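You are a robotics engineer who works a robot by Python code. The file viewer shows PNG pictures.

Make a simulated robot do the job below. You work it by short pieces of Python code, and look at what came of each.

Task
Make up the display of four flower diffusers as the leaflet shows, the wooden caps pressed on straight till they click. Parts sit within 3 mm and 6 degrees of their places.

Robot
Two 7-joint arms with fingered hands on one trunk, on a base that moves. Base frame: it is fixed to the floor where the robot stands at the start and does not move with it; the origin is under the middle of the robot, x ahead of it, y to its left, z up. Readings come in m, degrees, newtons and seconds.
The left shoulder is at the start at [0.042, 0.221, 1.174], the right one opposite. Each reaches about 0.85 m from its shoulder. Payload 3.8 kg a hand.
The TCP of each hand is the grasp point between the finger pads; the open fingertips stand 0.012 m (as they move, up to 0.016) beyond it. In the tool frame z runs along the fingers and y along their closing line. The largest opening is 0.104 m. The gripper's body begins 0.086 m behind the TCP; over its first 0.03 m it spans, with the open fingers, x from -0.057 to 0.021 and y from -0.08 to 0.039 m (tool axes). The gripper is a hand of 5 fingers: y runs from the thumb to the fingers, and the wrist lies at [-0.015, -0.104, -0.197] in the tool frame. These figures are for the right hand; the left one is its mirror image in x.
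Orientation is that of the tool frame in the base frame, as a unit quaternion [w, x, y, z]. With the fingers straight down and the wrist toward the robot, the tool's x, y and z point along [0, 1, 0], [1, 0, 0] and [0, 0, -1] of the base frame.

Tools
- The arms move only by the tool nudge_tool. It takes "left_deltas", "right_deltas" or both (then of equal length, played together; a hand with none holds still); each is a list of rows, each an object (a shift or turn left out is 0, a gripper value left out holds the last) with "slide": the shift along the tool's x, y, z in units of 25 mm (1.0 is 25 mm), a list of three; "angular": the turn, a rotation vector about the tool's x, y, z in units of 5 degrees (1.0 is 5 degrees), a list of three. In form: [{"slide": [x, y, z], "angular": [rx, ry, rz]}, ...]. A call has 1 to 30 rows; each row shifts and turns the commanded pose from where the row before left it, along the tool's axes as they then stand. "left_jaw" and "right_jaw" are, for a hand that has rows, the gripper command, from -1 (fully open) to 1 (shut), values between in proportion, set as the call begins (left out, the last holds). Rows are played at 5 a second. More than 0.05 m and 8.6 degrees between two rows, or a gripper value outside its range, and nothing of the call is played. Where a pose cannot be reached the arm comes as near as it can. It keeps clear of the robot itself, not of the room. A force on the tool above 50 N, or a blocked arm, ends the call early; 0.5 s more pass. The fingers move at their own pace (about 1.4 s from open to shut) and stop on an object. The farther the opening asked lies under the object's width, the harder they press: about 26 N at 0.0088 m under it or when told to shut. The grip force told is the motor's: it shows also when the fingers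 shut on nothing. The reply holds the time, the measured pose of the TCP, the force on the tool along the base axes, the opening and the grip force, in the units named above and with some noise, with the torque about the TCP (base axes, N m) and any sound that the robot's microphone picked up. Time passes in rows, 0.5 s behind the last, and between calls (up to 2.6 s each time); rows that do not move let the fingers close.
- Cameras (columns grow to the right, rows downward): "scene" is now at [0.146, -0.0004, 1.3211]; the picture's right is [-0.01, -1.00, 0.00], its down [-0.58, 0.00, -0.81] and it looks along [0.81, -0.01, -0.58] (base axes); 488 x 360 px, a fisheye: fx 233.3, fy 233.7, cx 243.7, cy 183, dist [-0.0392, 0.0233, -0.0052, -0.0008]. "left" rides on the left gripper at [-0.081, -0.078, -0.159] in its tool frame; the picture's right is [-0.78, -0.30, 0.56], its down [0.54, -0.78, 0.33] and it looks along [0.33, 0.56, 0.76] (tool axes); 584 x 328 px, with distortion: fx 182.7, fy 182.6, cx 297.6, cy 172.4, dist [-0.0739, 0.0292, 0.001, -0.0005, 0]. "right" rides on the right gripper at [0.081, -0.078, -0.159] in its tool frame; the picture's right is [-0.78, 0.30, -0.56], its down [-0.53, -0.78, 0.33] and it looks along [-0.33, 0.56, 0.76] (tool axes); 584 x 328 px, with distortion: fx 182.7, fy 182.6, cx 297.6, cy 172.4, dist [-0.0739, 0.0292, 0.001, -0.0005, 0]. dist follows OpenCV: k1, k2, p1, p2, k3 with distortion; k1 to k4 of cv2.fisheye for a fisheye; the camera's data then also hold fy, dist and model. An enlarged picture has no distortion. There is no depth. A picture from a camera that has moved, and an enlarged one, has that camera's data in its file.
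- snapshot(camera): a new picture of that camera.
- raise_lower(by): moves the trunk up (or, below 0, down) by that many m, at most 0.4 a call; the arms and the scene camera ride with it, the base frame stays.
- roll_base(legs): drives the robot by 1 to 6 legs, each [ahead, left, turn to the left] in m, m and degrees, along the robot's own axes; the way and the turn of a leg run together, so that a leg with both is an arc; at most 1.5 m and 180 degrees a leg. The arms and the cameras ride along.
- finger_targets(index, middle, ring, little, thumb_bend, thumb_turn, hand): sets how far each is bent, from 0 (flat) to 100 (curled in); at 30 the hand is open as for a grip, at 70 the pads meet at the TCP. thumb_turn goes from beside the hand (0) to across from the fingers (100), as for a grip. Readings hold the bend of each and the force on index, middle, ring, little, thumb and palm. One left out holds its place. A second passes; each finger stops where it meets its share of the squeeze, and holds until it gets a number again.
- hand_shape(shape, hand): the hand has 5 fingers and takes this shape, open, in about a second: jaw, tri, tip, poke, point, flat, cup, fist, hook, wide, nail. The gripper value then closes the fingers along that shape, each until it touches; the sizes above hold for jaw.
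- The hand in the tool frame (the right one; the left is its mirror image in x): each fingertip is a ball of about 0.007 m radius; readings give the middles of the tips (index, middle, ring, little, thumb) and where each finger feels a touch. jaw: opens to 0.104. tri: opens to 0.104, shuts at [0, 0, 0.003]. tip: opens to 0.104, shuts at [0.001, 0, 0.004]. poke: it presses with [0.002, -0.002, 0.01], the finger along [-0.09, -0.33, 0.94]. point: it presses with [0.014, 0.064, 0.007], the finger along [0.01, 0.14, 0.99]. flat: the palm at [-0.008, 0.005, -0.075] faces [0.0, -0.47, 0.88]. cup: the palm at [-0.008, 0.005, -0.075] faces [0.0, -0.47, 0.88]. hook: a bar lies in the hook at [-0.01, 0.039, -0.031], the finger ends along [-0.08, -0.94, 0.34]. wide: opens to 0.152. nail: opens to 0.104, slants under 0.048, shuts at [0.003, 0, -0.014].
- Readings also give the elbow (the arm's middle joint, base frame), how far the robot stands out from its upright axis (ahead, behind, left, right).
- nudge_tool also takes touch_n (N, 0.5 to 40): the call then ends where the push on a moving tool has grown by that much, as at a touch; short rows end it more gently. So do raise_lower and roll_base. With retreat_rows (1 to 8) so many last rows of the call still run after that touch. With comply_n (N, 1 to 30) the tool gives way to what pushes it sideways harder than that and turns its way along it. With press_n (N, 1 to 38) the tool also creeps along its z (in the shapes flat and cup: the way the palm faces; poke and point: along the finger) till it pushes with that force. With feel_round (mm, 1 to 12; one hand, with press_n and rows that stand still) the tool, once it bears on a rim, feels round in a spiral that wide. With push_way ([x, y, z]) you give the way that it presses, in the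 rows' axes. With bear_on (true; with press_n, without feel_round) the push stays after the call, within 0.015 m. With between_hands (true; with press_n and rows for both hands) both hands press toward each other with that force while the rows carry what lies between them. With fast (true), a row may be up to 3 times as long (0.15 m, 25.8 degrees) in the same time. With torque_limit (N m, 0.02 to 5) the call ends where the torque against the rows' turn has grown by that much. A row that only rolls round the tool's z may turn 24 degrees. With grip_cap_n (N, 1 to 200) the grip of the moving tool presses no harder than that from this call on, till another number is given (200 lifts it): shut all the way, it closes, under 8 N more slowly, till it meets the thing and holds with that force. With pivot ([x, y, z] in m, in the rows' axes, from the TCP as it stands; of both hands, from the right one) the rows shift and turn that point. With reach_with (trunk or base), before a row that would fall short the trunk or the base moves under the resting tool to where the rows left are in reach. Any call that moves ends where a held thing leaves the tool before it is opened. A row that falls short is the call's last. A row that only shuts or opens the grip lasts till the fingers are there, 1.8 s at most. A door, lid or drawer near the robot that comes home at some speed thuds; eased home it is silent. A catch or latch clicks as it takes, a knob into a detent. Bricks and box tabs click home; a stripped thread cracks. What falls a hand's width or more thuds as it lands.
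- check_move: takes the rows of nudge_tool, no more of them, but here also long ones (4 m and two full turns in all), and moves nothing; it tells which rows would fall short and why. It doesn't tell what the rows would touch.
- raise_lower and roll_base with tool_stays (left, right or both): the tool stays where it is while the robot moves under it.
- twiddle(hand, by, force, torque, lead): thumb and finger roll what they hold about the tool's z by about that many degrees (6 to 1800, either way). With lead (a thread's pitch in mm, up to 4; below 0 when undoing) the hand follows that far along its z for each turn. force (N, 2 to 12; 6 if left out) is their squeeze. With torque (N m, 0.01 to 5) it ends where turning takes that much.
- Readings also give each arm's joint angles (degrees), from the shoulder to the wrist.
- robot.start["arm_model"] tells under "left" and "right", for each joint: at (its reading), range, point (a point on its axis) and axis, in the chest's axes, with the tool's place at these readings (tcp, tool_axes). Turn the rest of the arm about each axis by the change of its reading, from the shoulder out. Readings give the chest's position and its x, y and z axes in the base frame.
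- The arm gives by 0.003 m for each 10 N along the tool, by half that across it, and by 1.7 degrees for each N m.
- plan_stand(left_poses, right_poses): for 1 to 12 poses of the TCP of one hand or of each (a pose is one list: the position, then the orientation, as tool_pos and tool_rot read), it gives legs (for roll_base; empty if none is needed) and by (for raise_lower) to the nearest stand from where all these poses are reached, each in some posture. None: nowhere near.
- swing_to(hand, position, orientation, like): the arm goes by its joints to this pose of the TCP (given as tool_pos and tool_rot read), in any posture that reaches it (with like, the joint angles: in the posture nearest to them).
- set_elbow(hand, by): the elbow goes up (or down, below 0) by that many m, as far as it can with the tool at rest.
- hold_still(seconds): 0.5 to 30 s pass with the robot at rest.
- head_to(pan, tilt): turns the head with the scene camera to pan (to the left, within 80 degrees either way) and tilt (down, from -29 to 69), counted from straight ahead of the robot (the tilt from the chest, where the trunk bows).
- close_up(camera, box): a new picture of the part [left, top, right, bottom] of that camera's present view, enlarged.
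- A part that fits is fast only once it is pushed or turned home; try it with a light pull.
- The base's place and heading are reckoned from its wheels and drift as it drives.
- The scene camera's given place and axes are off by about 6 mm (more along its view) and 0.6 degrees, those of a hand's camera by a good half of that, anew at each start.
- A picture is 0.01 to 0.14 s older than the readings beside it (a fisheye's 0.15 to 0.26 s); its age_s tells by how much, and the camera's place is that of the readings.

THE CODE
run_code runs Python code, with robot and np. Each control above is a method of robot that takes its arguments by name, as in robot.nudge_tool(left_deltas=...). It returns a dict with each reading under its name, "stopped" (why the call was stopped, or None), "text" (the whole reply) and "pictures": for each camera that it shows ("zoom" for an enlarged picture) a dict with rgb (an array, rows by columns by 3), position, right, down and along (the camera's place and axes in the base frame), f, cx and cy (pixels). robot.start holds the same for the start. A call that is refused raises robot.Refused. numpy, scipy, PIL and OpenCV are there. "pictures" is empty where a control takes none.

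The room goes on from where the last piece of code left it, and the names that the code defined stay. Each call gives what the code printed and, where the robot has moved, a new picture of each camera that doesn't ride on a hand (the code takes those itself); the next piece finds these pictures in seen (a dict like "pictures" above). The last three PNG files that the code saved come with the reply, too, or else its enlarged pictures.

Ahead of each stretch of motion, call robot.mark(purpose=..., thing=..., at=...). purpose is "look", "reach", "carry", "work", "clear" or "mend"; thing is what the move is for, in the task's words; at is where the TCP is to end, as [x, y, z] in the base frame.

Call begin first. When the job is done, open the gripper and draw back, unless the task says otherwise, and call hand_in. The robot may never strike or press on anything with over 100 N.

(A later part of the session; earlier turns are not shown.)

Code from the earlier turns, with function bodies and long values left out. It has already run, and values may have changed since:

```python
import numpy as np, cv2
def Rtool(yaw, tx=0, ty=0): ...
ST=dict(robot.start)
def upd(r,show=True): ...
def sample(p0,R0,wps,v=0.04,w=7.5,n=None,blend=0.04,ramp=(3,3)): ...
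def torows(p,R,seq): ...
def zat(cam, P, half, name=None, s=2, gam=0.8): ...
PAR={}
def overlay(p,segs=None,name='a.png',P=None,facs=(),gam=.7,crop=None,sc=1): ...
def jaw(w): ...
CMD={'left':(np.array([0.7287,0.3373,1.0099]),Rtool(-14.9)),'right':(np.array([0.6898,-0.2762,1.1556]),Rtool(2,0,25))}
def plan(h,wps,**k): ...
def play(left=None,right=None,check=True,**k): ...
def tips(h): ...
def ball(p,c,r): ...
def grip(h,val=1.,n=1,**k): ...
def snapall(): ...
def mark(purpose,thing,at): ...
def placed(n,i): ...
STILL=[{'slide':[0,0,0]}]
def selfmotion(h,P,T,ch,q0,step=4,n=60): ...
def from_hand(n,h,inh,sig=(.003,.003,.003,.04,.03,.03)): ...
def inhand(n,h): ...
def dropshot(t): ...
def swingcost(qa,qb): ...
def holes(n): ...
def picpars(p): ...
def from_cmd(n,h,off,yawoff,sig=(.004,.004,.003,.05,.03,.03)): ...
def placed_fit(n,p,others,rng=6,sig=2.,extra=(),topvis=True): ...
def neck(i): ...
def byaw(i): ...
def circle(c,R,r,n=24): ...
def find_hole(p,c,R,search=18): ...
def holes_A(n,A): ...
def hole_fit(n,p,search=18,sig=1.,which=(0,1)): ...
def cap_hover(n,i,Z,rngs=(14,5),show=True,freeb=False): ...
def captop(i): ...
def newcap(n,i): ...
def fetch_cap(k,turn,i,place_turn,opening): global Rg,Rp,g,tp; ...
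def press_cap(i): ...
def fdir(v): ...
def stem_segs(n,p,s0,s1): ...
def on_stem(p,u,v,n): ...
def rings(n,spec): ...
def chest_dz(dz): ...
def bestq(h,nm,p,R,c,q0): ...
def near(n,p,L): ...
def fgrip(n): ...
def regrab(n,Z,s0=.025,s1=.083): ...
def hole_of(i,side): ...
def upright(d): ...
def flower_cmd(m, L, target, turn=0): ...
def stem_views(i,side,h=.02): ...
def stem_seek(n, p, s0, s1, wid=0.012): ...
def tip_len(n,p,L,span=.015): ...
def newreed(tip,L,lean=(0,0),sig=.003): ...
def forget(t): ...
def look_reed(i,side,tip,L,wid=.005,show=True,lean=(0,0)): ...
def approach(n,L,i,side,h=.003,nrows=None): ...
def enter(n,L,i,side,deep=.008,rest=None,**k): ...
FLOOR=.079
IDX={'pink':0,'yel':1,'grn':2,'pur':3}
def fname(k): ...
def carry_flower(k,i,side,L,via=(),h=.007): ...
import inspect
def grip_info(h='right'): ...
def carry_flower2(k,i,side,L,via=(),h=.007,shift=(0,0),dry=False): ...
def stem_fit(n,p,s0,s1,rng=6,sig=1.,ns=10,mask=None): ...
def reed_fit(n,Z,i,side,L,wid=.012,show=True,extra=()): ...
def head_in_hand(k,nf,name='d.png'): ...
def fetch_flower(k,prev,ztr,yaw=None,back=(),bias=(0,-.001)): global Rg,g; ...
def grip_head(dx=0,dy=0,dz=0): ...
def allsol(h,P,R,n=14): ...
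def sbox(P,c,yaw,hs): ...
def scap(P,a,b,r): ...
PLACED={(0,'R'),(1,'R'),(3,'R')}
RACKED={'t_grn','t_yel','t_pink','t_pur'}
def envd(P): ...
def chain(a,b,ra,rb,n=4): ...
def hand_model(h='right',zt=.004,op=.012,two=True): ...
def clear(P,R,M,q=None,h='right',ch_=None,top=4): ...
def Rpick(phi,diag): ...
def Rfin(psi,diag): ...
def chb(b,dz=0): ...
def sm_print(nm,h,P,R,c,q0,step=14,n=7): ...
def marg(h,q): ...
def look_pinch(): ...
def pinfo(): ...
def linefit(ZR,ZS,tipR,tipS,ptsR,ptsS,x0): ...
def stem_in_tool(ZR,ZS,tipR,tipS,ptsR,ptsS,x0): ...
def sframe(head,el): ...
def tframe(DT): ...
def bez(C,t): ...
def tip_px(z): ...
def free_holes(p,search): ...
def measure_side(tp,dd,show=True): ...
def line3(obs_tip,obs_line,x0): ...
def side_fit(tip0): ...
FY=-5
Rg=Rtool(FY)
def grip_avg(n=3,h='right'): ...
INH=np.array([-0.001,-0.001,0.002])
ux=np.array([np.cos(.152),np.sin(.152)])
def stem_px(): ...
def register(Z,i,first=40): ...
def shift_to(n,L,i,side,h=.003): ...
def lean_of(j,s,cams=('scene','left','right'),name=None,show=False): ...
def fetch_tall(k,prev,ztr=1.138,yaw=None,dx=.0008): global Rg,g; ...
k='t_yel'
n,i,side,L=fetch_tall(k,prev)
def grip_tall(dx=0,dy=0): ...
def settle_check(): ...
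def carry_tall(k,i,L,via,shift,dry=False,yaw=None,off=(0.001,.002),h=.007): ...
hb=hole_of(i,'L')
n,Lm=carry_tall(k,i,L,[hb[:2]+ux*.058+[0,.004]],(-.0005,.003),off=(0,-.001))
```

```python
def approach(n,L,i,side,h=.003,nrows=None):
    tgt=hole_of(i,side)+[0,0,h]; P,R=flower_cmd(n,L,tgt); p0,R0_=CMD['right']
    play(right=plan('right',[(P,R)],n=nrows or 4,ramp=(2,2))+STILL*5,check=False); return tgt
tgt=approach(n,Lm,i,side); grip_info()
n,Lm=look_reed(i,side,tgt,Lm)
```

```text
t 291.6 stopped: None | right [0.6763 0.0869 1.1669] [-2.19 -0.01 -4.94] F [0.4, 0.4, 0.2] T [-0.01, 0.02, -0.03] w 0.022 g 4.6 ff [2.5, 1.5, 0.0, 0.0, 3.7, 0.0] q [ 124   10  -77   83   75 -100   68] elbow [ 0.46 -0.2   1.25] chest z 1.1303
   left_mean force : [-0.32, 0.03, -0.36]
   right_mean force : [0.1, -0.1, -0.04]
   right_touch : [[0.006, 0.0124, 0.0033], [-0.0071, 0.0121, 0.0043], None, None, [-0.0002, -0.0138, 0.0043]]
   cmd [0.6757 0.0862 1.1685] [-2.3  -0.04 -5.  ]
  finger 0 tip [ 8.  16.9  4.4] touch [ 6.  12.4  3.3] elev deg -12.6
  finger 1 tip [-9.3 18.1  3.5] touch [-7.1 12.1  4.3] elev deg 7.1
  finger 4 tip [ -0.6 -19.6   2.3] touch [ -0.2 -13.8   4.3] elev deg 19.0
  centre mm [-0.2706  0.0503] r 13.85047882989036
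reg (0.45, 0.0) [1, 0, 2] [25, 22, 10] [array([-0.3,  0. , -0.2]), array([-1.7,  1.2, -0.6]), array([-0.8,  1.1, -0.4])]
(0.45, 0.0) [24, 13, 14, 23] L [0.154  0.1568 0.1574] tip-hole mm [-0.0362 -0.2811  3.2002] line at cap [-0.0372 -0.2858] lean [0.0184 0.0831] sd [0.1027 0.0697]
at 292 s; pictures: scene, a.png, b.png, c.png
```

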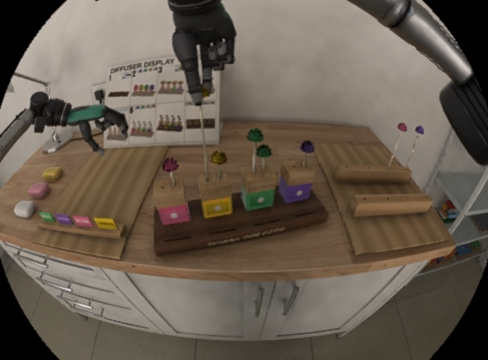

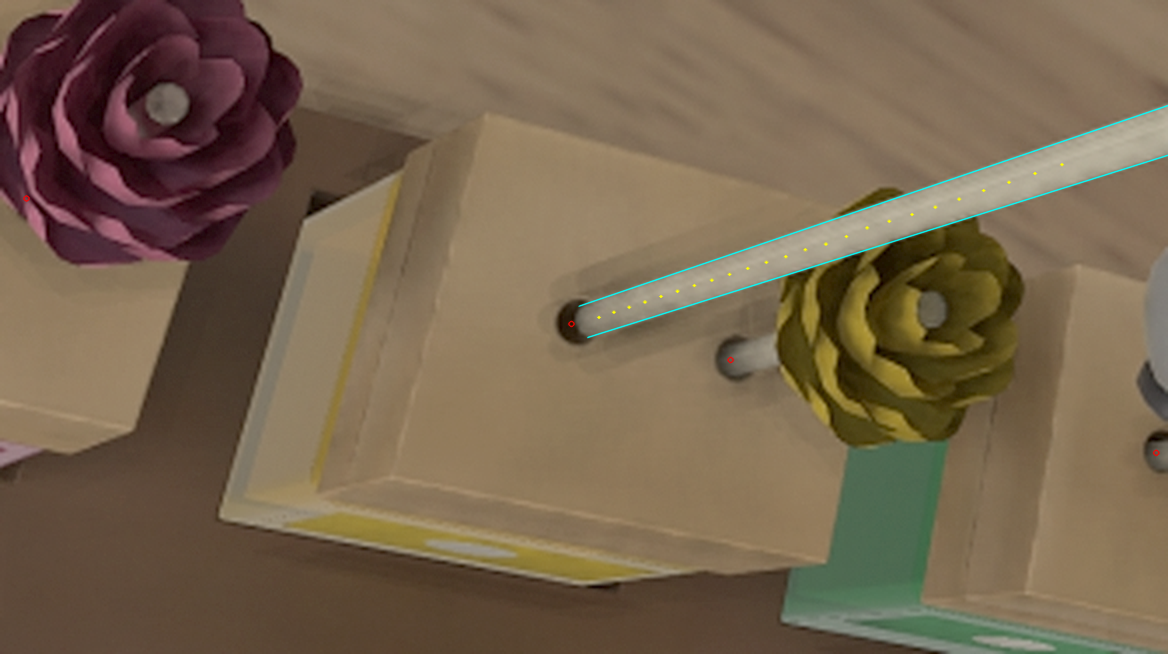

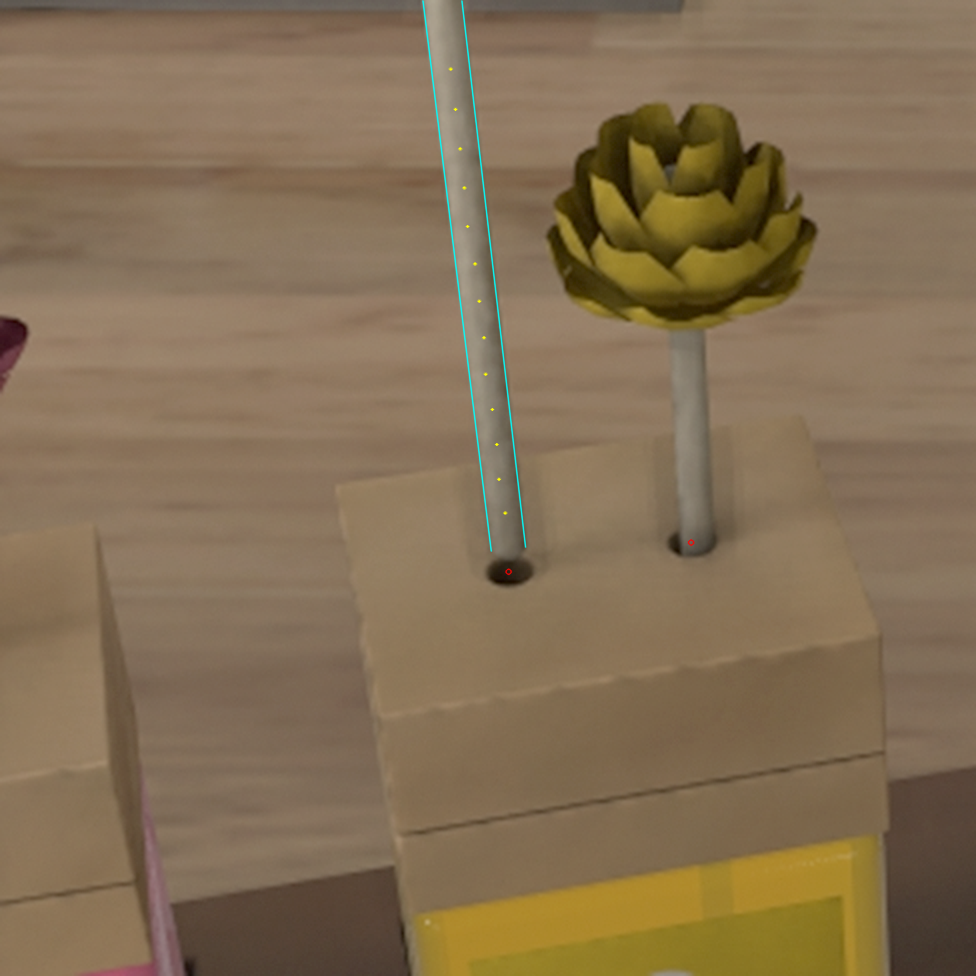

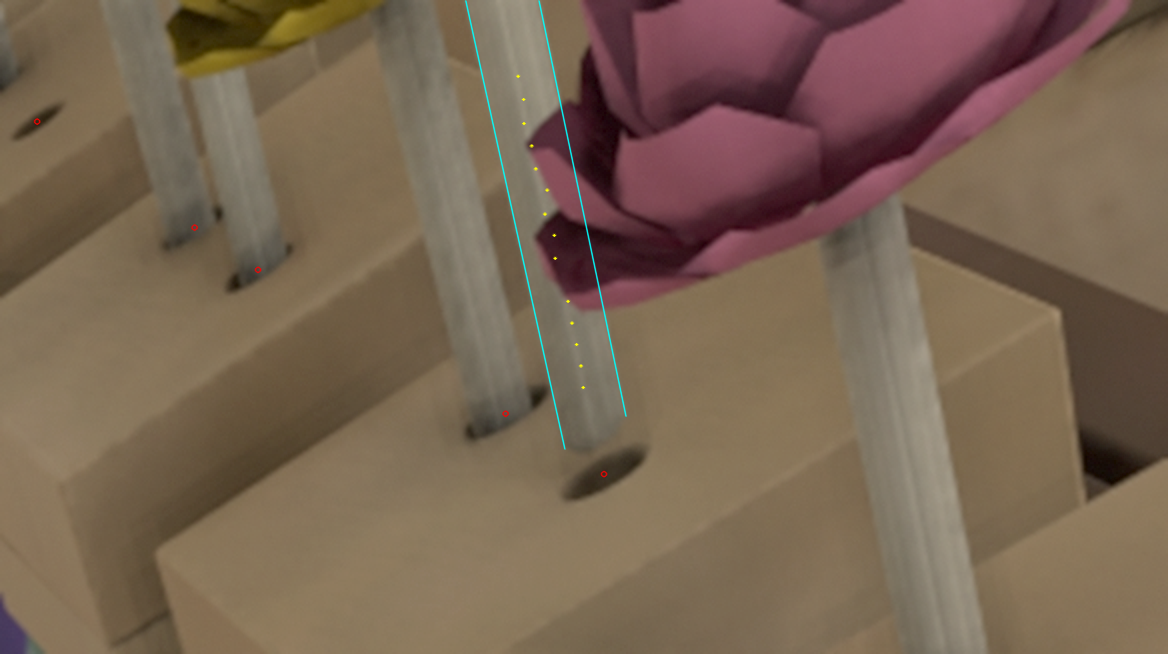

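```python
r,z0=enter(n,Lm,i,side,rest=FLOOR); dep=z0-CMD['right'][0][2]
assert .0765<dep<.0835
PLACED.add((1,'L')); prev=k; k='t_pink'
n,i,side,L=fetch_tall(k,prev,dx=.002)
```

```text
t 297.2 stopped: stopped in row 25 (right hand): the force on the tool changed by as much as was asked; the commanded pose now lies on the row's line, as far along as the tool got | right [0.6749 0.0876 1.084 ] [-2.19 -0.01 -4.94] F [0.2, -0.4, -0.6] T [-0.04, 0.02, 0.0] w 0.0194 g 4.0 ff [0.0, 0.0, 0.0, 0.0, 0.0, 0.0] q [115  14 -81  94  70 -96  75] elbow [ 0.47 -0.22  1.21] chest z 1.1337
   stopped in row 25 (right hand) : the force on the tool changed by as much as was asked; the commanded pose now lies on the row's line, as far along as the tool got
   cmd [0.6753 0.0872 1.0854] [-2.3  -0.03 -5.02]
depth below cap top mm 79.83501975485541
[(20, 'thumb', 'fl1L'), (37, 'thumb', 'fl1L'), (32, 'fingers', 'fl2L'), (34, 'thumb', 'fl2L'), (51, 'thumb', 'fl2L'), (66, 'fingers', 'fl3R'), (67, 'thumb', 'fl3R'), (81, 'thumb', 'fl3R'), (104, 'thumb', 'fl3R'), (115, 'fingers', 't_pink'), (91, 'fingers', 't_pink'), (64, 'fingers', 't_pink'), (42, 'fingers', 't_pink'), (33, 'fingers', 't_pink'), (14, 'index', 't_pink'), (6, 'index', 't_pink')]
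t 302.6 stopped: None | right [ 0.7482 -0.3861  1.0784] [ 0.16  0.01 -4.78] F [0.1, -0.5, -0.7] T [0.03, -0.03, -0.03] w 0.0415 g 0.1 ff [0.0, 0.1, 0.0, 0.0, 0.0, 0.0] q [104  60 -72  74  78 -76  12] elbow [ 0.34 -0.4   1.15] chest z 1.1355
   left_mean force : [-0.31, -0.23, 0.1]
   right_mean force : [-0.24, -0.02, -0.2]
   cmd [ 0.7489 -0.3858  1.0795] [ 0.  0. -5.]
head in tool mm [ 2.1528  1.627  -3.4978] world [ 0.7496 -0.3832]
at 303 s; pictures: scene, d.png
```

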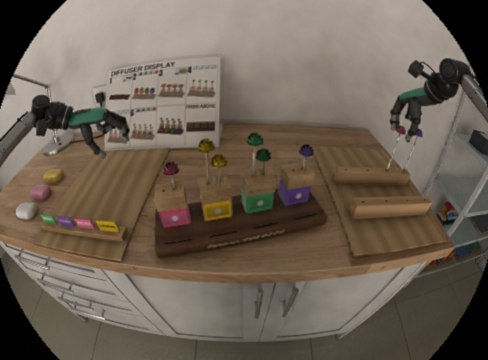

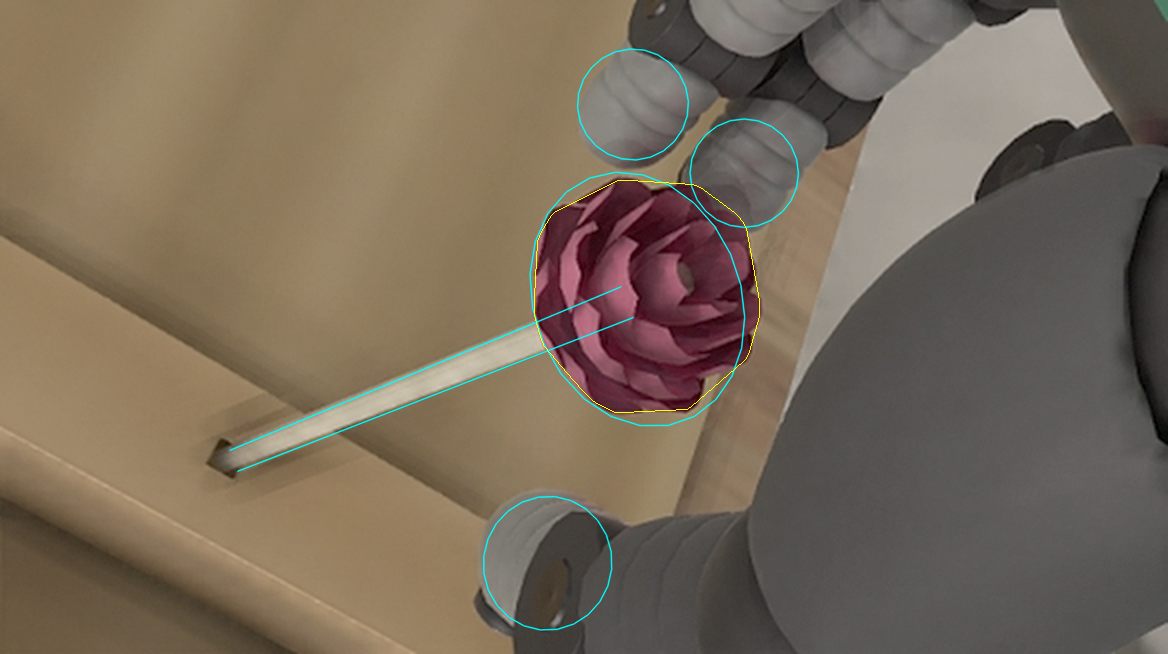

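```python
grip_tall(-.0007,.001); upd(robot.hold_still(seconds=.5)); grip_info(); print(ST['right_finger forces'],ST['right_width'])
hb=hole_of(i,'L'); carry_tall(k,i,L,[hb[:2]+ux*.055+[0,.002]],(-.0005,.003),off=(0,-.001),dry=True,yaw=0)
```

```text
t 304.3 stopped: None | right [ 0.7496 -0.3861  1.0785] [ 0.16  0.01 -4.78] F [0.0, -0.2, 0.1] T [0.01, 0.01, -0.02] w 0.0177 g 3.3 ff [0.1, 0.0, 0.0, 0.0, 0.2, 0.1] q [104  60 -71  74  78 -76  12] elbow [ 0.34 -0.4   1.15] chest z 1.1355
   left_mean force : [0.11, -0.07, -0.02]
   right_mean force : [-0.02, 0.0, 0.31]
   cmd [ 0.7499 -0.3866  1.0795] [ 0.  0. -5.]
  finger 0 tip [ 7.7 15.5  3.6] touch [ 6.  12.4  3.3] elev deg -4.9
  finger 1 tip [-9.1 15.1  3.5] touch [-7.1 12.1  4.3] elev deg 12.5
  finger 4 tip [ -0.2 -12.4   1.6] touch [ -0.2 -13.8   4.3] elev deg 62.6
  centre mm [-0.2706  0.0503] r 13.85047882989036
  finger 0 tip [ 7.7 15.5  3.6] touch [ 6.  12.4  3.3] elev deg -4.9
  finger 1 tip [-9.1 15.1  3.5] touch [-7.1 12.1  4.3] elev deg 12.5
  finger 4 tip [  0.  -13.9   1.4] touch [ -0.2 -13.8   4.3] elev deg 85.6
  centre mm [-0.2706  0.0503] r 13.85047882989036
[0.0, 0.0, 0.0, 0.0, 0.0, 0.0] 0.0178
30 [(35, 'track'), (59, 'track'), (65, 'track'), (65, 'track'), (65, 'track'), (65, 'track'), (66, 'track'), (73, 'track'), (56, 'bot3'), (29, 'bot3'), (13, 'bot3'), (14, 'bot3'), (16, 'bot3'), (17, 'bot2'), (18, 'bot2'), (21, 'bot2'), (23, 'bot1'), (25, 'bot1'), (28, 'bot1'), (29, 'bot0'), (21, 'bot0'), (8, 'bot0'), (4, 'fl0R'), (2, 'fl0R')]
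at 305 s; pictures: scene
```

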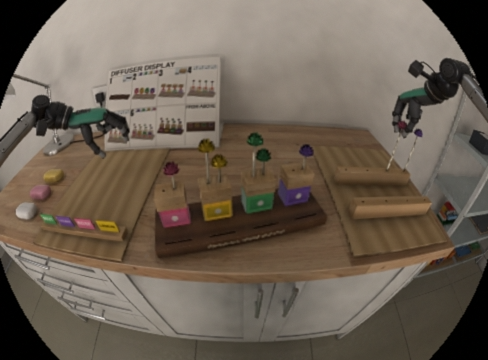

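```python
nf='f_t_pink'; snapall(); T=tips('right'); print(T,ST['right_bend'],ST['right_gripper_force'])
for cam,nm,hf in(('right','a.png',.035),('scene','b.png',.035),('left','c.png',.045)):
    z=zat(cam,PAR[nf][:3],hf); overlay(z,rings(nf,[(.0,.015)])+sum([ball(z,T[j],.007) for j in(0,1,4)],[]),nm)
```

```text
[[ 0.7638 -0.3792  1.0755]
 [ 0.762  -0.3959  1.0755]
 [ 0.7401 -0.4104  1.1389]
 [ 0.738  -0.4215  1.1448]
 [ 0.7339 -0.3844  1.0777]] [64.0, 64.0, 98.0, 99.0, 64.0, 100.0] 1.1
Traceback (most recent call last):
  File "code158", line 3, in <module>
    z=zat(cam,PAR[nf][:3],hf); overlay(z,rings(nf,[(.0,.015)])+sum([ball(z,T[j],.007) for j in(0,1,4)],[]),nm)
  File "code15", line 11, in zat
    z=zoom(box,name,cam,s,gam); return tag(z,cam,EPOCH,p['shot'])
  File "code5", line 41, in zoom
    r=robot.close_up(camera=cam,box=[float(b) for b in box]); z=up(r['pictures']['zoom'],s)
Refused: -5.6646998431589 is not a number from 0 to 328
at 305 s; pictures: a.png, b.png
```

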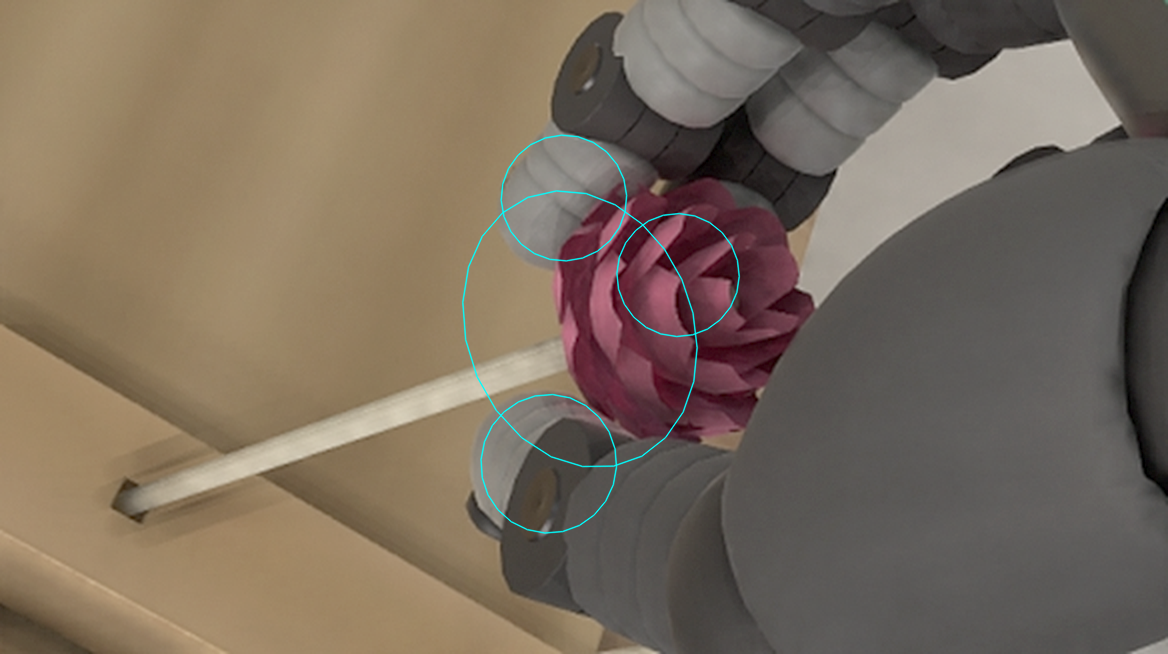

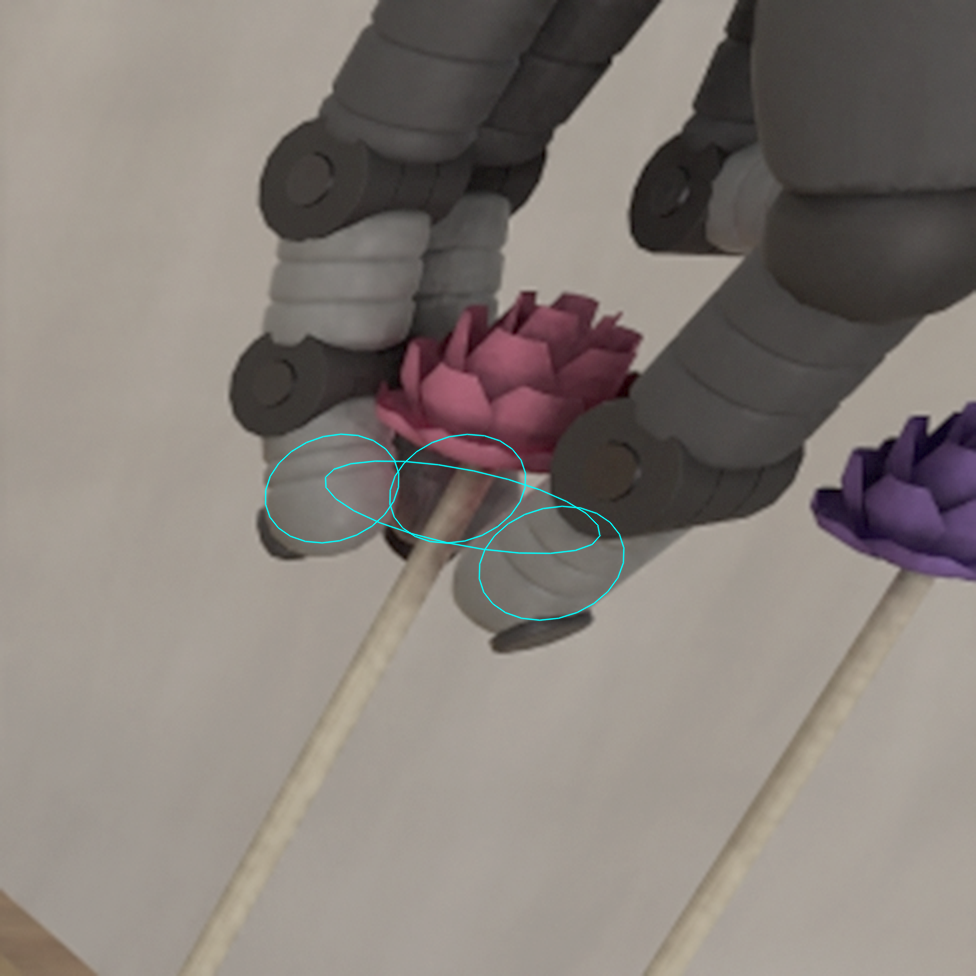

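```python
p0,R0_=CMD['right']; g=p0+[0,0,.0027]
mark('mend',fname(k),g)
play(right=STILL*2+plan('right',[(g,R0_)],n=1,ramp=(1,1))+STILL*3,right_jaw=jaw(.038),check=False)
o=head_in_hand(k,nf); T=tips('right')
z=zat('scene',PAR[nf][:3],.035); overlay(z,rings(nf,[(.0,.015)])+sum([ball(z,T[j],.007) for j in(0,1,4)],[]),'a.png');
```

```text
t 306.7 stopped: None | right [ 0.7486 -0.3876  1.0815] [ 0.16  0.01 -4.78] F [-0.6, 0.4, 0.1] T [0.02, 0.01, -0.01] w 0.0363 g 0.0 ff [0.0, 0.0, 0.0, 0.1, 0.0, 0.0] q [104  60 -71  73  78 -76  11] elbow [ 0.34 -0.4   1.15] chest z 1.1355
   left_mean force : [-0.23, 0.14, -0.02]
   right_mean force : [-0.18, 0.58, -0.18]
   cmd [ 0.7499 -0.3866  1.0822] [ 0.  0. -5.]
head in tool mm [ 1.078  -2.235  -0.7917] world [ 0.7477 -0.3846]
at 307 s; pictures: scene, d.png, a.png
```

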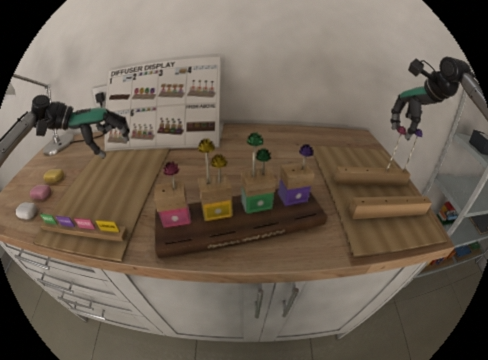

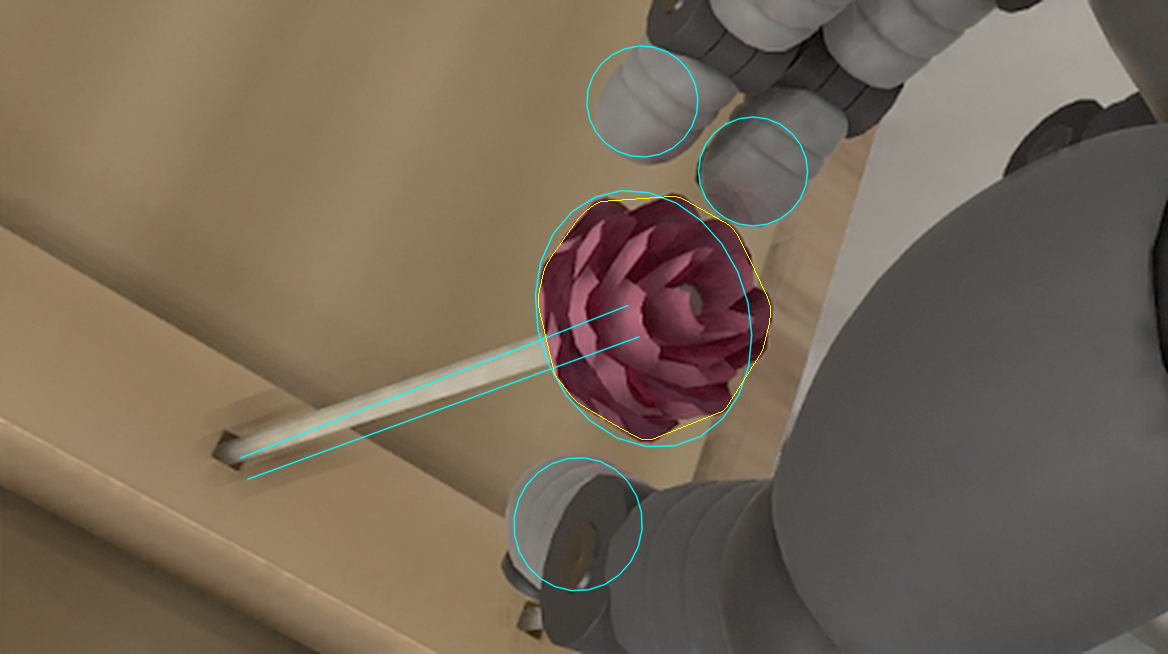

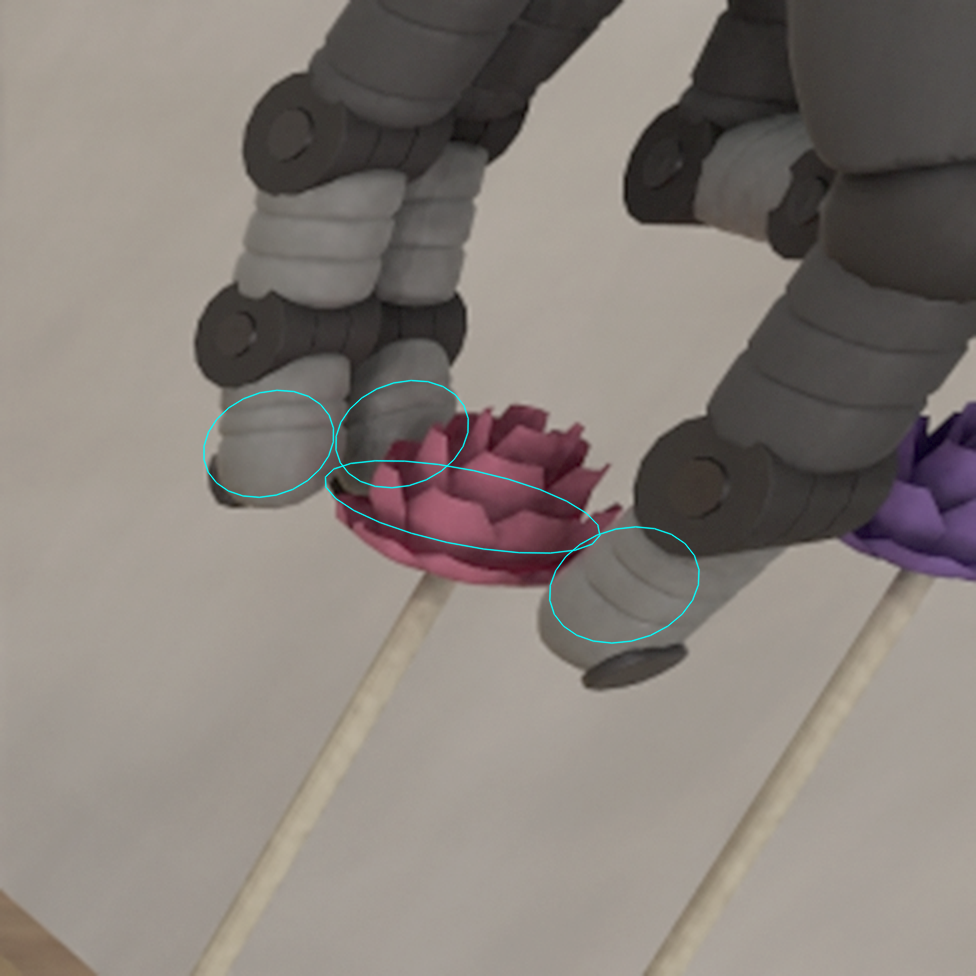

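```python
grip_tall(-.0014,-.0005); upd(robot.hold_still(seconds=.5)); grip_info(); print(ST['right_finger forces'],ST['right_width'])
```

```text
t 308.2 stopped: None | right [ 0.749  -0.388   1.0811] [ 0.16  0.01 -4.78] F [0.8, 0.7, 0.5] T [0.01, -0.03, -0.01] w 0.0212 g 4.4 ff [2.9, 1.7, 0.1, 0.0, 3.7, 0.0] q [104  60 -71  73  79 -77  11] elbow [ 0.34 -0.4   1.15] chest z 1.1355
   left_mean force : [0.11, 0.05, -0.21]
   right_mean force : [-0.02, -0.12, 0.29]
   right_touch : [[0.0063, 0.0119, 0.0044], [-0.0049, 0.0124, 0.0038], None, None, [-0.0001, -0.0148, 0.004]]
   cmd [ 0.7492 -0.3879  1.0822] [ 0.  0. -5.]
  finger 0 tip [ 8.6 15.5  4.2] touch [ 6.3 11.9  4.4] elev deg 2.7
  finger 1 tip [-8.3 16.6  2.9] touch [-4.9 12.4  3.8] elev deg 9.5
  finger 4 tip [ -0.5 -21.3   3.5] touch [ -0.1 -14.8   4. ] elev deg 4.4
  centre mm [ 0.1247 -0.7368] r 14.064976508998534
  finger 0 tip [ 8.6 15.5  4.2] touch [ 6.5 11.6  4.6] elev deg 5.2
  finger 1 tip [-8.  15.5  4.1] touch [-5.  12.   4.7] elev deg 7.4
  finger 4 tip [ -0.5 -21.3   3.5] touch [ -0.6 -14.8   3.8] elev deg 2.6
  centre mm [ 0.3086 -0.8896] r 13.94001457852165
[2.8, 1.9, 0.0, 0.1, 3.5, 0.0] 0.0206
at 309 s; pictures: scene
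```

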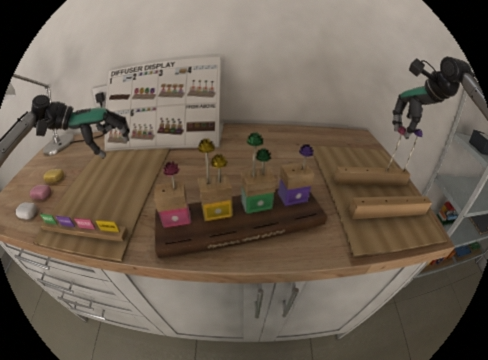

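```python
INH=np.array([0.,-0.002,0.004])
def carry_tall(k,i,L,via,shift,dry=False,yaw=None,off=(0.001,.002),h=.007):
    side='L'; p0,R0_=CMD['right']; Rp=Rtool(FY if yaw is None else yaw); tip=hole_of(i,side)+np.r_[off,h]; tp=tip-Rp@(INH+[0,0,L]); zc=tp[2]+.008
    s=np.r_[shift,0]; seq=[(p0+s*f+[0,0,z],R0_) for f,z in((.7,.002),(1,.007),(1,.016),(1,.028))]; p1=seq[-1][0]
    seq+=sample(p1,R0_,[(np.r_[p1[:2],zc],R0_,.04)]+[(np.r_[v,zc],Rp,.04) for v in via]+[(tp,Rp)],v=.03,ramp=(2,4))
    rows=torows(p0,R0_,seq); ns=min(4,30-len(rows)); rows=rows+STILL*ns
    c=robot.check_move(right_deltas=rows); assert 'every row' in c['text'],c['text']
    mark('carry',fname(k),tp-[0,0,h+FLOOR])
    r=play(right=rows,check=False); assert not r['stopped']
    if ns<3: upd(robot.hold_still(seconds=.7))
    grip_info()
    return look_reed(i,side,tip,L,wid=.010)
n,Lm=carry_tall(k,i,L,[hb[:2]+ux*.055+[0,.002]],(.0015,.0035),off=(0,-.001),yaw=0)
```

```text
t 315.2 stopped: None | right [0.6643 0.1667 1.1735] [-0.16 -0.16  0.  ] F [-0.3, 0.6, 0.3] T [0.03, -0.02, -0.02] w 0.0201 g 3.2 ff [2.3, 1.1, 0.0, 0.0, 2.8, 0.1] q [132   0 -85  74  85 -90  69] elbow [ 0.44 -0.14  1.28] chest z 1.1335
   right_touch : [[0.0059, 0.0114, 0.0052], [-0.0048, 0.0119, 0.0044], None, None, [-0.0002, -0.0144, 0.0044]]
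   cmd [0.6644 0.1686 1.1746] [ 0.  0. -0.]
  finger 0 tip [ 9.  15.9  5.2] touch [ 5.5 11.8  4.9] elev deg -3.2
  finger 1 tip [-7.9 17.   4.4] touch [-4.5 12.   4.6] elev deg 1.9
  finger 4 tip [  1.3 -19.7   3.2] touch [  1.5 -14.    4.1] elev deg 9.0
  centre mm [ 0.2501 -0.5961] r 13.462016067648086
reg (0.28, 0.013) [1, 1, 1] [29, 25, 16] [array([-0.4,  0.1, -0.2]), array([-0.6,  1. ,  0.4]), array([-0.8,  0.6, -0.3])]
(0.24, 0.007) [24, 12, 13, 23] L [0.1568 0.158  0.158 ] tip-hole mm [-1.1372  0.3591  6.204 ] line at cap [-1.1748  0.3827] lean [ 0.3471 -0.2179] sd [0.0961 0.0648]
at 316 s; pictures: scene, a.png, b.png, c.png
```

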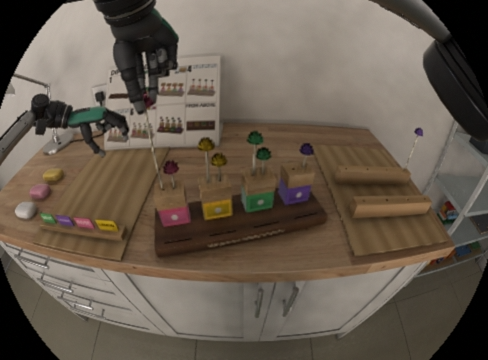

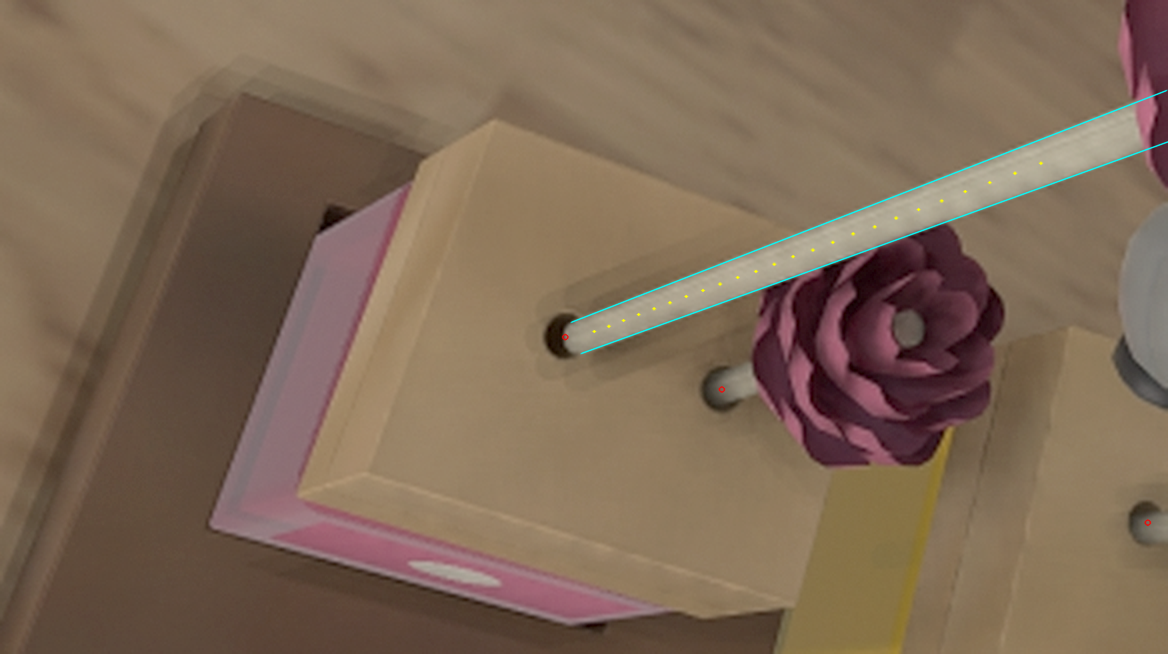

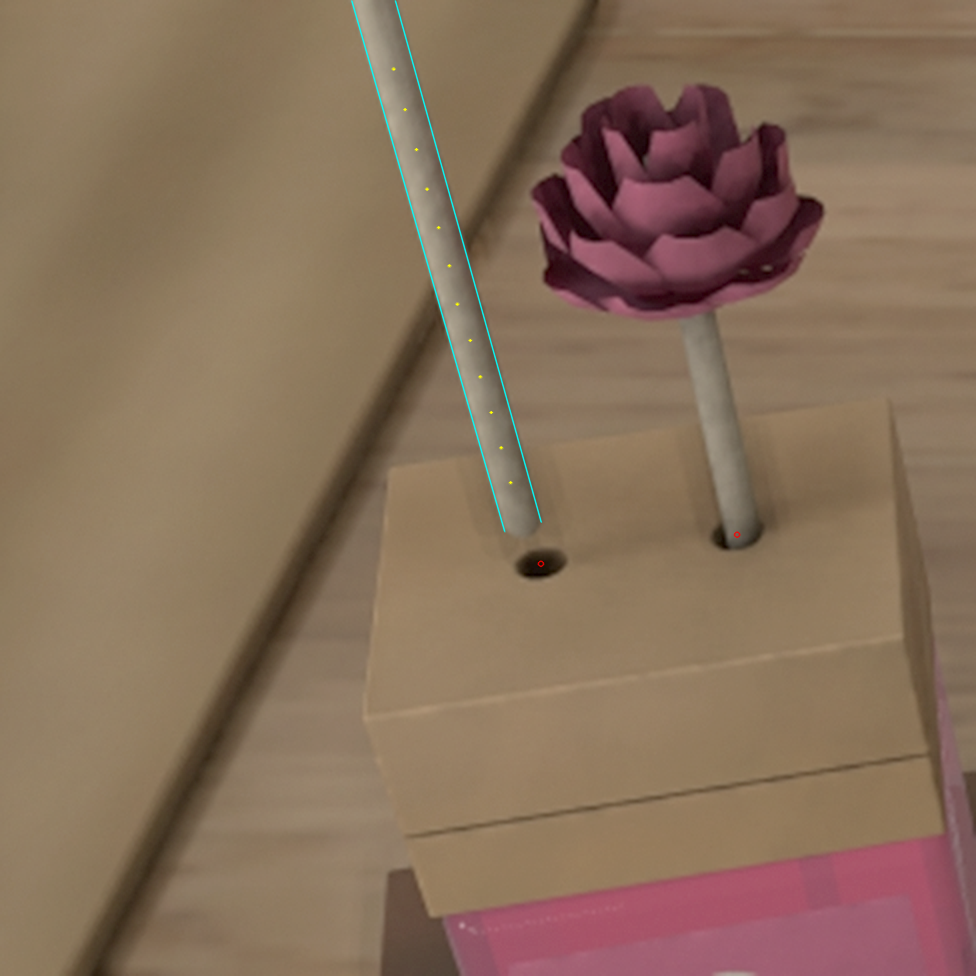

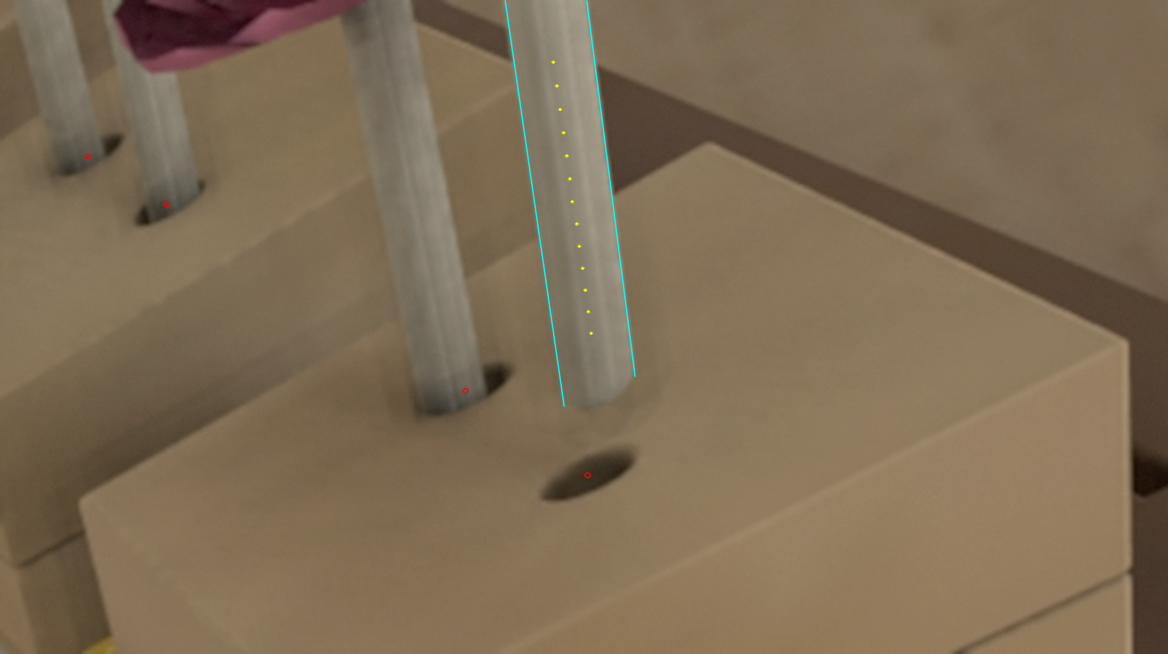

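```python
r,z0=enter(n,Lm,i,side,rest=FLOOR); dep=z0-CMD['right'][0][2]
assert .0765<dep<.0835
PLACED.add((0,'L')); prev=k; k='t_pur'
def fetch_tall(k,prev,ztr=1.138,yaw=None,dx=.0008):
    global g,Rg
    n='f_'+k; i=IDX[k[2:]]; Rg=Rtool(FY if yaw is None else yaw); g=PAR[n][:3]-Rg@np.array([dx,0,.0025])
    p0,R0_=CMD['right']
    seq=sample(p0,R0_,[(np.r_[p0[:2],ztr],R0_,.022),(np.r_[g[:2],ztr],Rg,.025),(g,Rg)],v=.04,ramp=(3,4))
    M=hand_model(op=.044,two=False); print([clear(P,R,M,top=1)[0] for P,R in seq][1:-1])
    rows=STILL*2+torows(p0,R0_,seq)+STILL*2
    c=robot.check_move(right_deltas=rows); assert 'every row' in c['text'],c['text']
    mark('clear',fname(prev),[p0[0],p0[1],ztr]); mark('reach',fname(k),g)
    play(right=rows,right_jaw=jaw(.042),check=False); RACKED.discard(k)
    head_in_hand(k,n)
    return n,i,'L',.1572
n,i,side,L=fetch_tall(k,prev,dx=.0025)
```

```text
t 321.6 stopped: stopped in row 26 (right hand): the force on the tool changed by as much as was asked; the commanded pose now lies on the row's line, as far along as the tool got | right [0.6655 0.1687 1.0875] [-0.16 -0.16  0.  ] F [0.1, -1.1, 1.9] T [0.0, 0.03, -0.04] w 0.0198 g 3.6 ff [2.9, 1.4, 0.0, 0.0, 3.9, 0.1] q [126   2 -91  85  80 -84  78] elbow [ 0.46 -0.15  1.26] chest z 1.1338
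   right_touch : [[0.0061, 0.0125, 0.0047], [-0.0048, 0.0116, 0.0056], None, None, [0.0006, -0.0138, 0.0038]]
   stopped in row 26 (right hand) : the force on the tool changed by as much as was asked; the commanded pose now lies on the row's line, as far along as the tool got
   cmd [0.6653 0.1681 1.0885] [ 0.03 -0.04  0.07]
depth below cap top mm 79.9345726272942
[(22, 'thumb', 'fl0L'), (41, 'thumb', 'fl0L'), (33, 'fingers', 'fl1L'), (39, 'thumb', 'fl1L'), (31, 'fingers', 'fl2L'), (37, 'index', 'fl2L'), (58, 'thumb', 'fl2L'), (64, 'fingers', 'fl3R'), (71, 'index', 'fl3R'), (90, 'thumb', 'fl3R'), (117, 'thumb', 'fl3R'), (147, 'thumb', 'fl3R'), (122, 'fingers', 't_pur'), (96, 'fingers', 't_pur'), (70, 'fingers', 't_pur'), (45, 'fingers', 't_pur'), (35, 'fingers', 't_pur'), (16, 'index', 't_pur'), (7, 'index', 't_pur')]
t 327.9 stopped: None | right [ 0.7401 -0.4511  1.0806] [-0.08 -0.08 -4.62] F [0.2, -0.4, -0.2] T [0.02, -0.02, -0.01] w 0.0417 g 0.0 ff [0.0, 0.1, 0.0, 0.0, 0.0, 0.0] q [115  62 -86  64  89 -72   0] elbow [ 0.33 -0.4   1.17] chest z 1.1364
   left_mean force : [-0.1, 0.04, -0.02]
   right_mean force : [-0.33, -0.01, -0.49]
   cmd [ 0.7408 -0.4513  1.0815] [ 0.  0. -5.]
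head in tool mm [ 2.4409  0.6903 -1.4943] world [ 0.7413 -0.449 ]
at 328 s; pictures: scene, d.png
```

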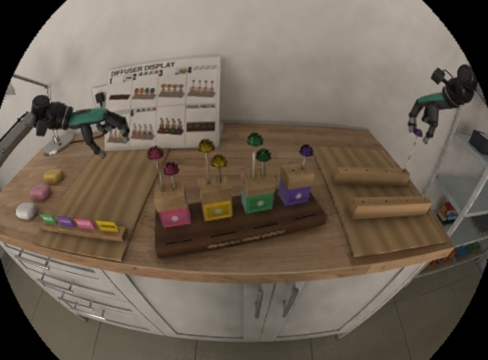

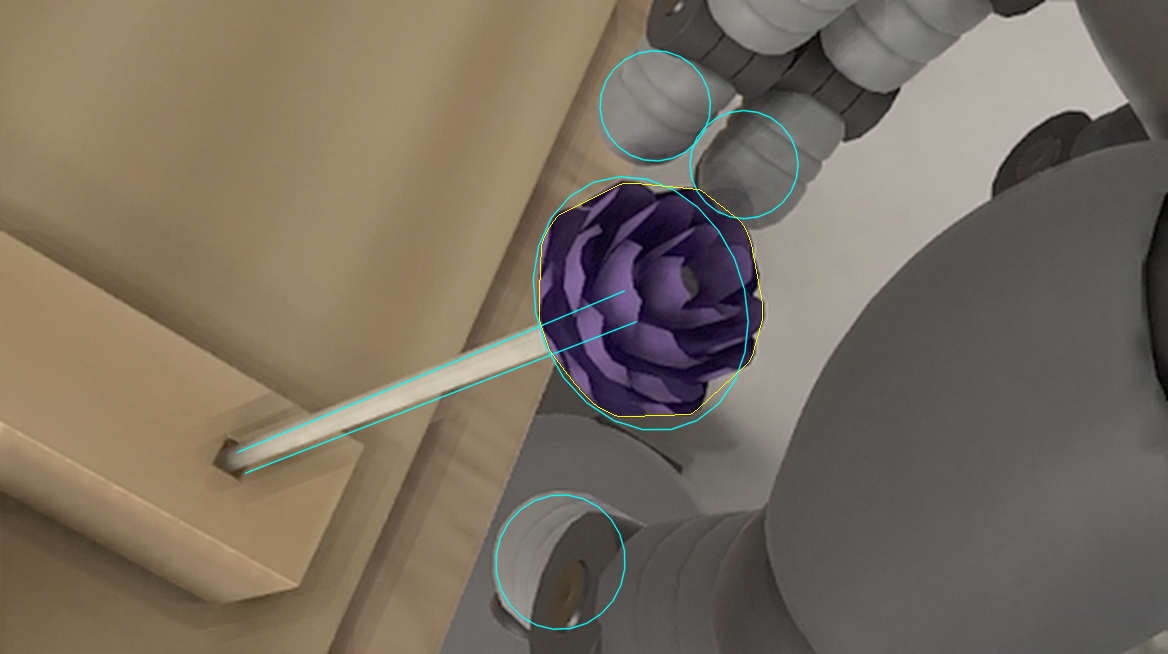

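```python
grip('right',jaw(.018),n=5); grip_info(); upd(robot.hold_still(seconds=.5)); grip_info(); print(ST['right_finger forces'],ST['right_width'])
```

```text
t 329.5 stopped: None | right [ 0.7404 -0.4511  1.0802] [-0.08 -0.08 -5.11] F [-0.6, 0.0, 0.7] T [-0.01, -0.01, -0.04] w 0.0233 g 4.5 ff [2.3, 1.3, 0.1, 0.0, 3.4, 0.1] q [115  62 -86  64  88 -72   1] elbow [ 0.33 -0.4   1.17] chest z 1.1363
   left_mean force : [0.02, -0.02, 0.07]
   right_mean force : [-0.08, 0.13, 0.05]
   right_touch : [[0.0069, 0.013, 0.0033], [-0.0063, 0.0124, 0.0039], None, None, [0.0013, -0.0148, 0.0042]]
   cmd [ 0.7408 -0.4513  1.0815] [ 0.  0. -5.]
  finger 0 tip [ 9.  18.   4.3] touch [ 6.9 13.   3.3] elev deg -10.4
  finger 1 tip [-7.2 17.9  4.3] touch [-6.3 12.4  3.9] elev deg -4.1
  finger 4 tip [ -0.3 -20.3   3. ] touch [  1.3 -14.8   4.2] elev deg 11.8
  centre mm [ 0.8888 -0.2531] r 14.552675871388733
  finger 0 tip [ 9.  18.   4.3] touch [ 7.1 13.1  4.1] elev deg -2.2
  finger 1 tip [-7.2 17.9  4.3] touch [-6.5 12.2  3.6] elev deg -6.9
  finger 4 tip [ -0.3 -20.3   3. ] touch [  0.1 -13.9   3.9] elev deg 8.0
  centre mm [1.1211 0.2427] r 14.179496690541793
[2.3, 1.3, 0.1, 0.1, 3.4, 0.0] 0.0232
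at 330 s; pictures: scene
```

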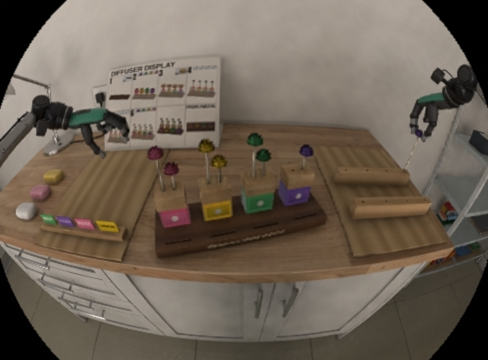

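```python
INH=np.array([0.0005,-0.0005,0.0035]); hb=hole_of(i,'L')
n,Lm=carry_tall(k,i,L,[hb[:2]+ux*.052+[0,.006]],(0,.0025),off=(0,0))
```

```text
t 335.3 stopped: None | right [ 0.7013 -0.0796  1.1734] [ 0.    0.   -5.27] F [0.5, 0.2, -0.7] T [0.02, 0.01, -0.01] w 0.0233 g 5.6 ff [3.4, 2.0, 0.0, 0.1, 4.9, 0.0] q [130  37 -88  92  85 -88  55] elbow [ 0.39 -0.32  1.26] chest z 1.1339
   left_mean force : [0.0, 0.21, -0.04]
   right_mean force : [0.37, 0.06, 0.03]
   right_touch : [[0.0074, 0.0143, 0.0041], [-0.007, 0.0128, 0.0046], None, None, [0.0013, -0.013, 0.0039]]
   cmd [ 0.7009 -0.0799  1.1742] [ 0.  0. -5.]
  finger 0 tip [ 7.9 18.2  3.9] touch [ 7.4 14.3  4.1] elev deg 2.9
  finger 1 tip [-7.2 17.9  4.3] touch [-7.  12.8  4.6] elev deg 3.4
  finger 4 tip [  0.2 -18.8   3.3] touch [  1.3 -13.    3.9] elev deg 5.8
  centre mm [1.4769 1.292 ] r 14.293074313021872
reg (0.26, 0.0) [0, 1, 1] [20, 21, 10] [array([-0.5,  0.1, -0.3]), array([-0.4, -0.1, -0.1]), array([-0.8,  0.9, -0.8])]
(0.32, 0.0) [24, 13, 12, 23] L [0.1536 0.156  0.1564] tip-hole mm [-1.7944  2.5016  8.2387] line at cap [-1.9434  2.6089] lean [ 1.0359 -0.7464] sd [0.1685 0.126 ]
at 335 s; pictures: scene, a.png, b.png, c.png
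```

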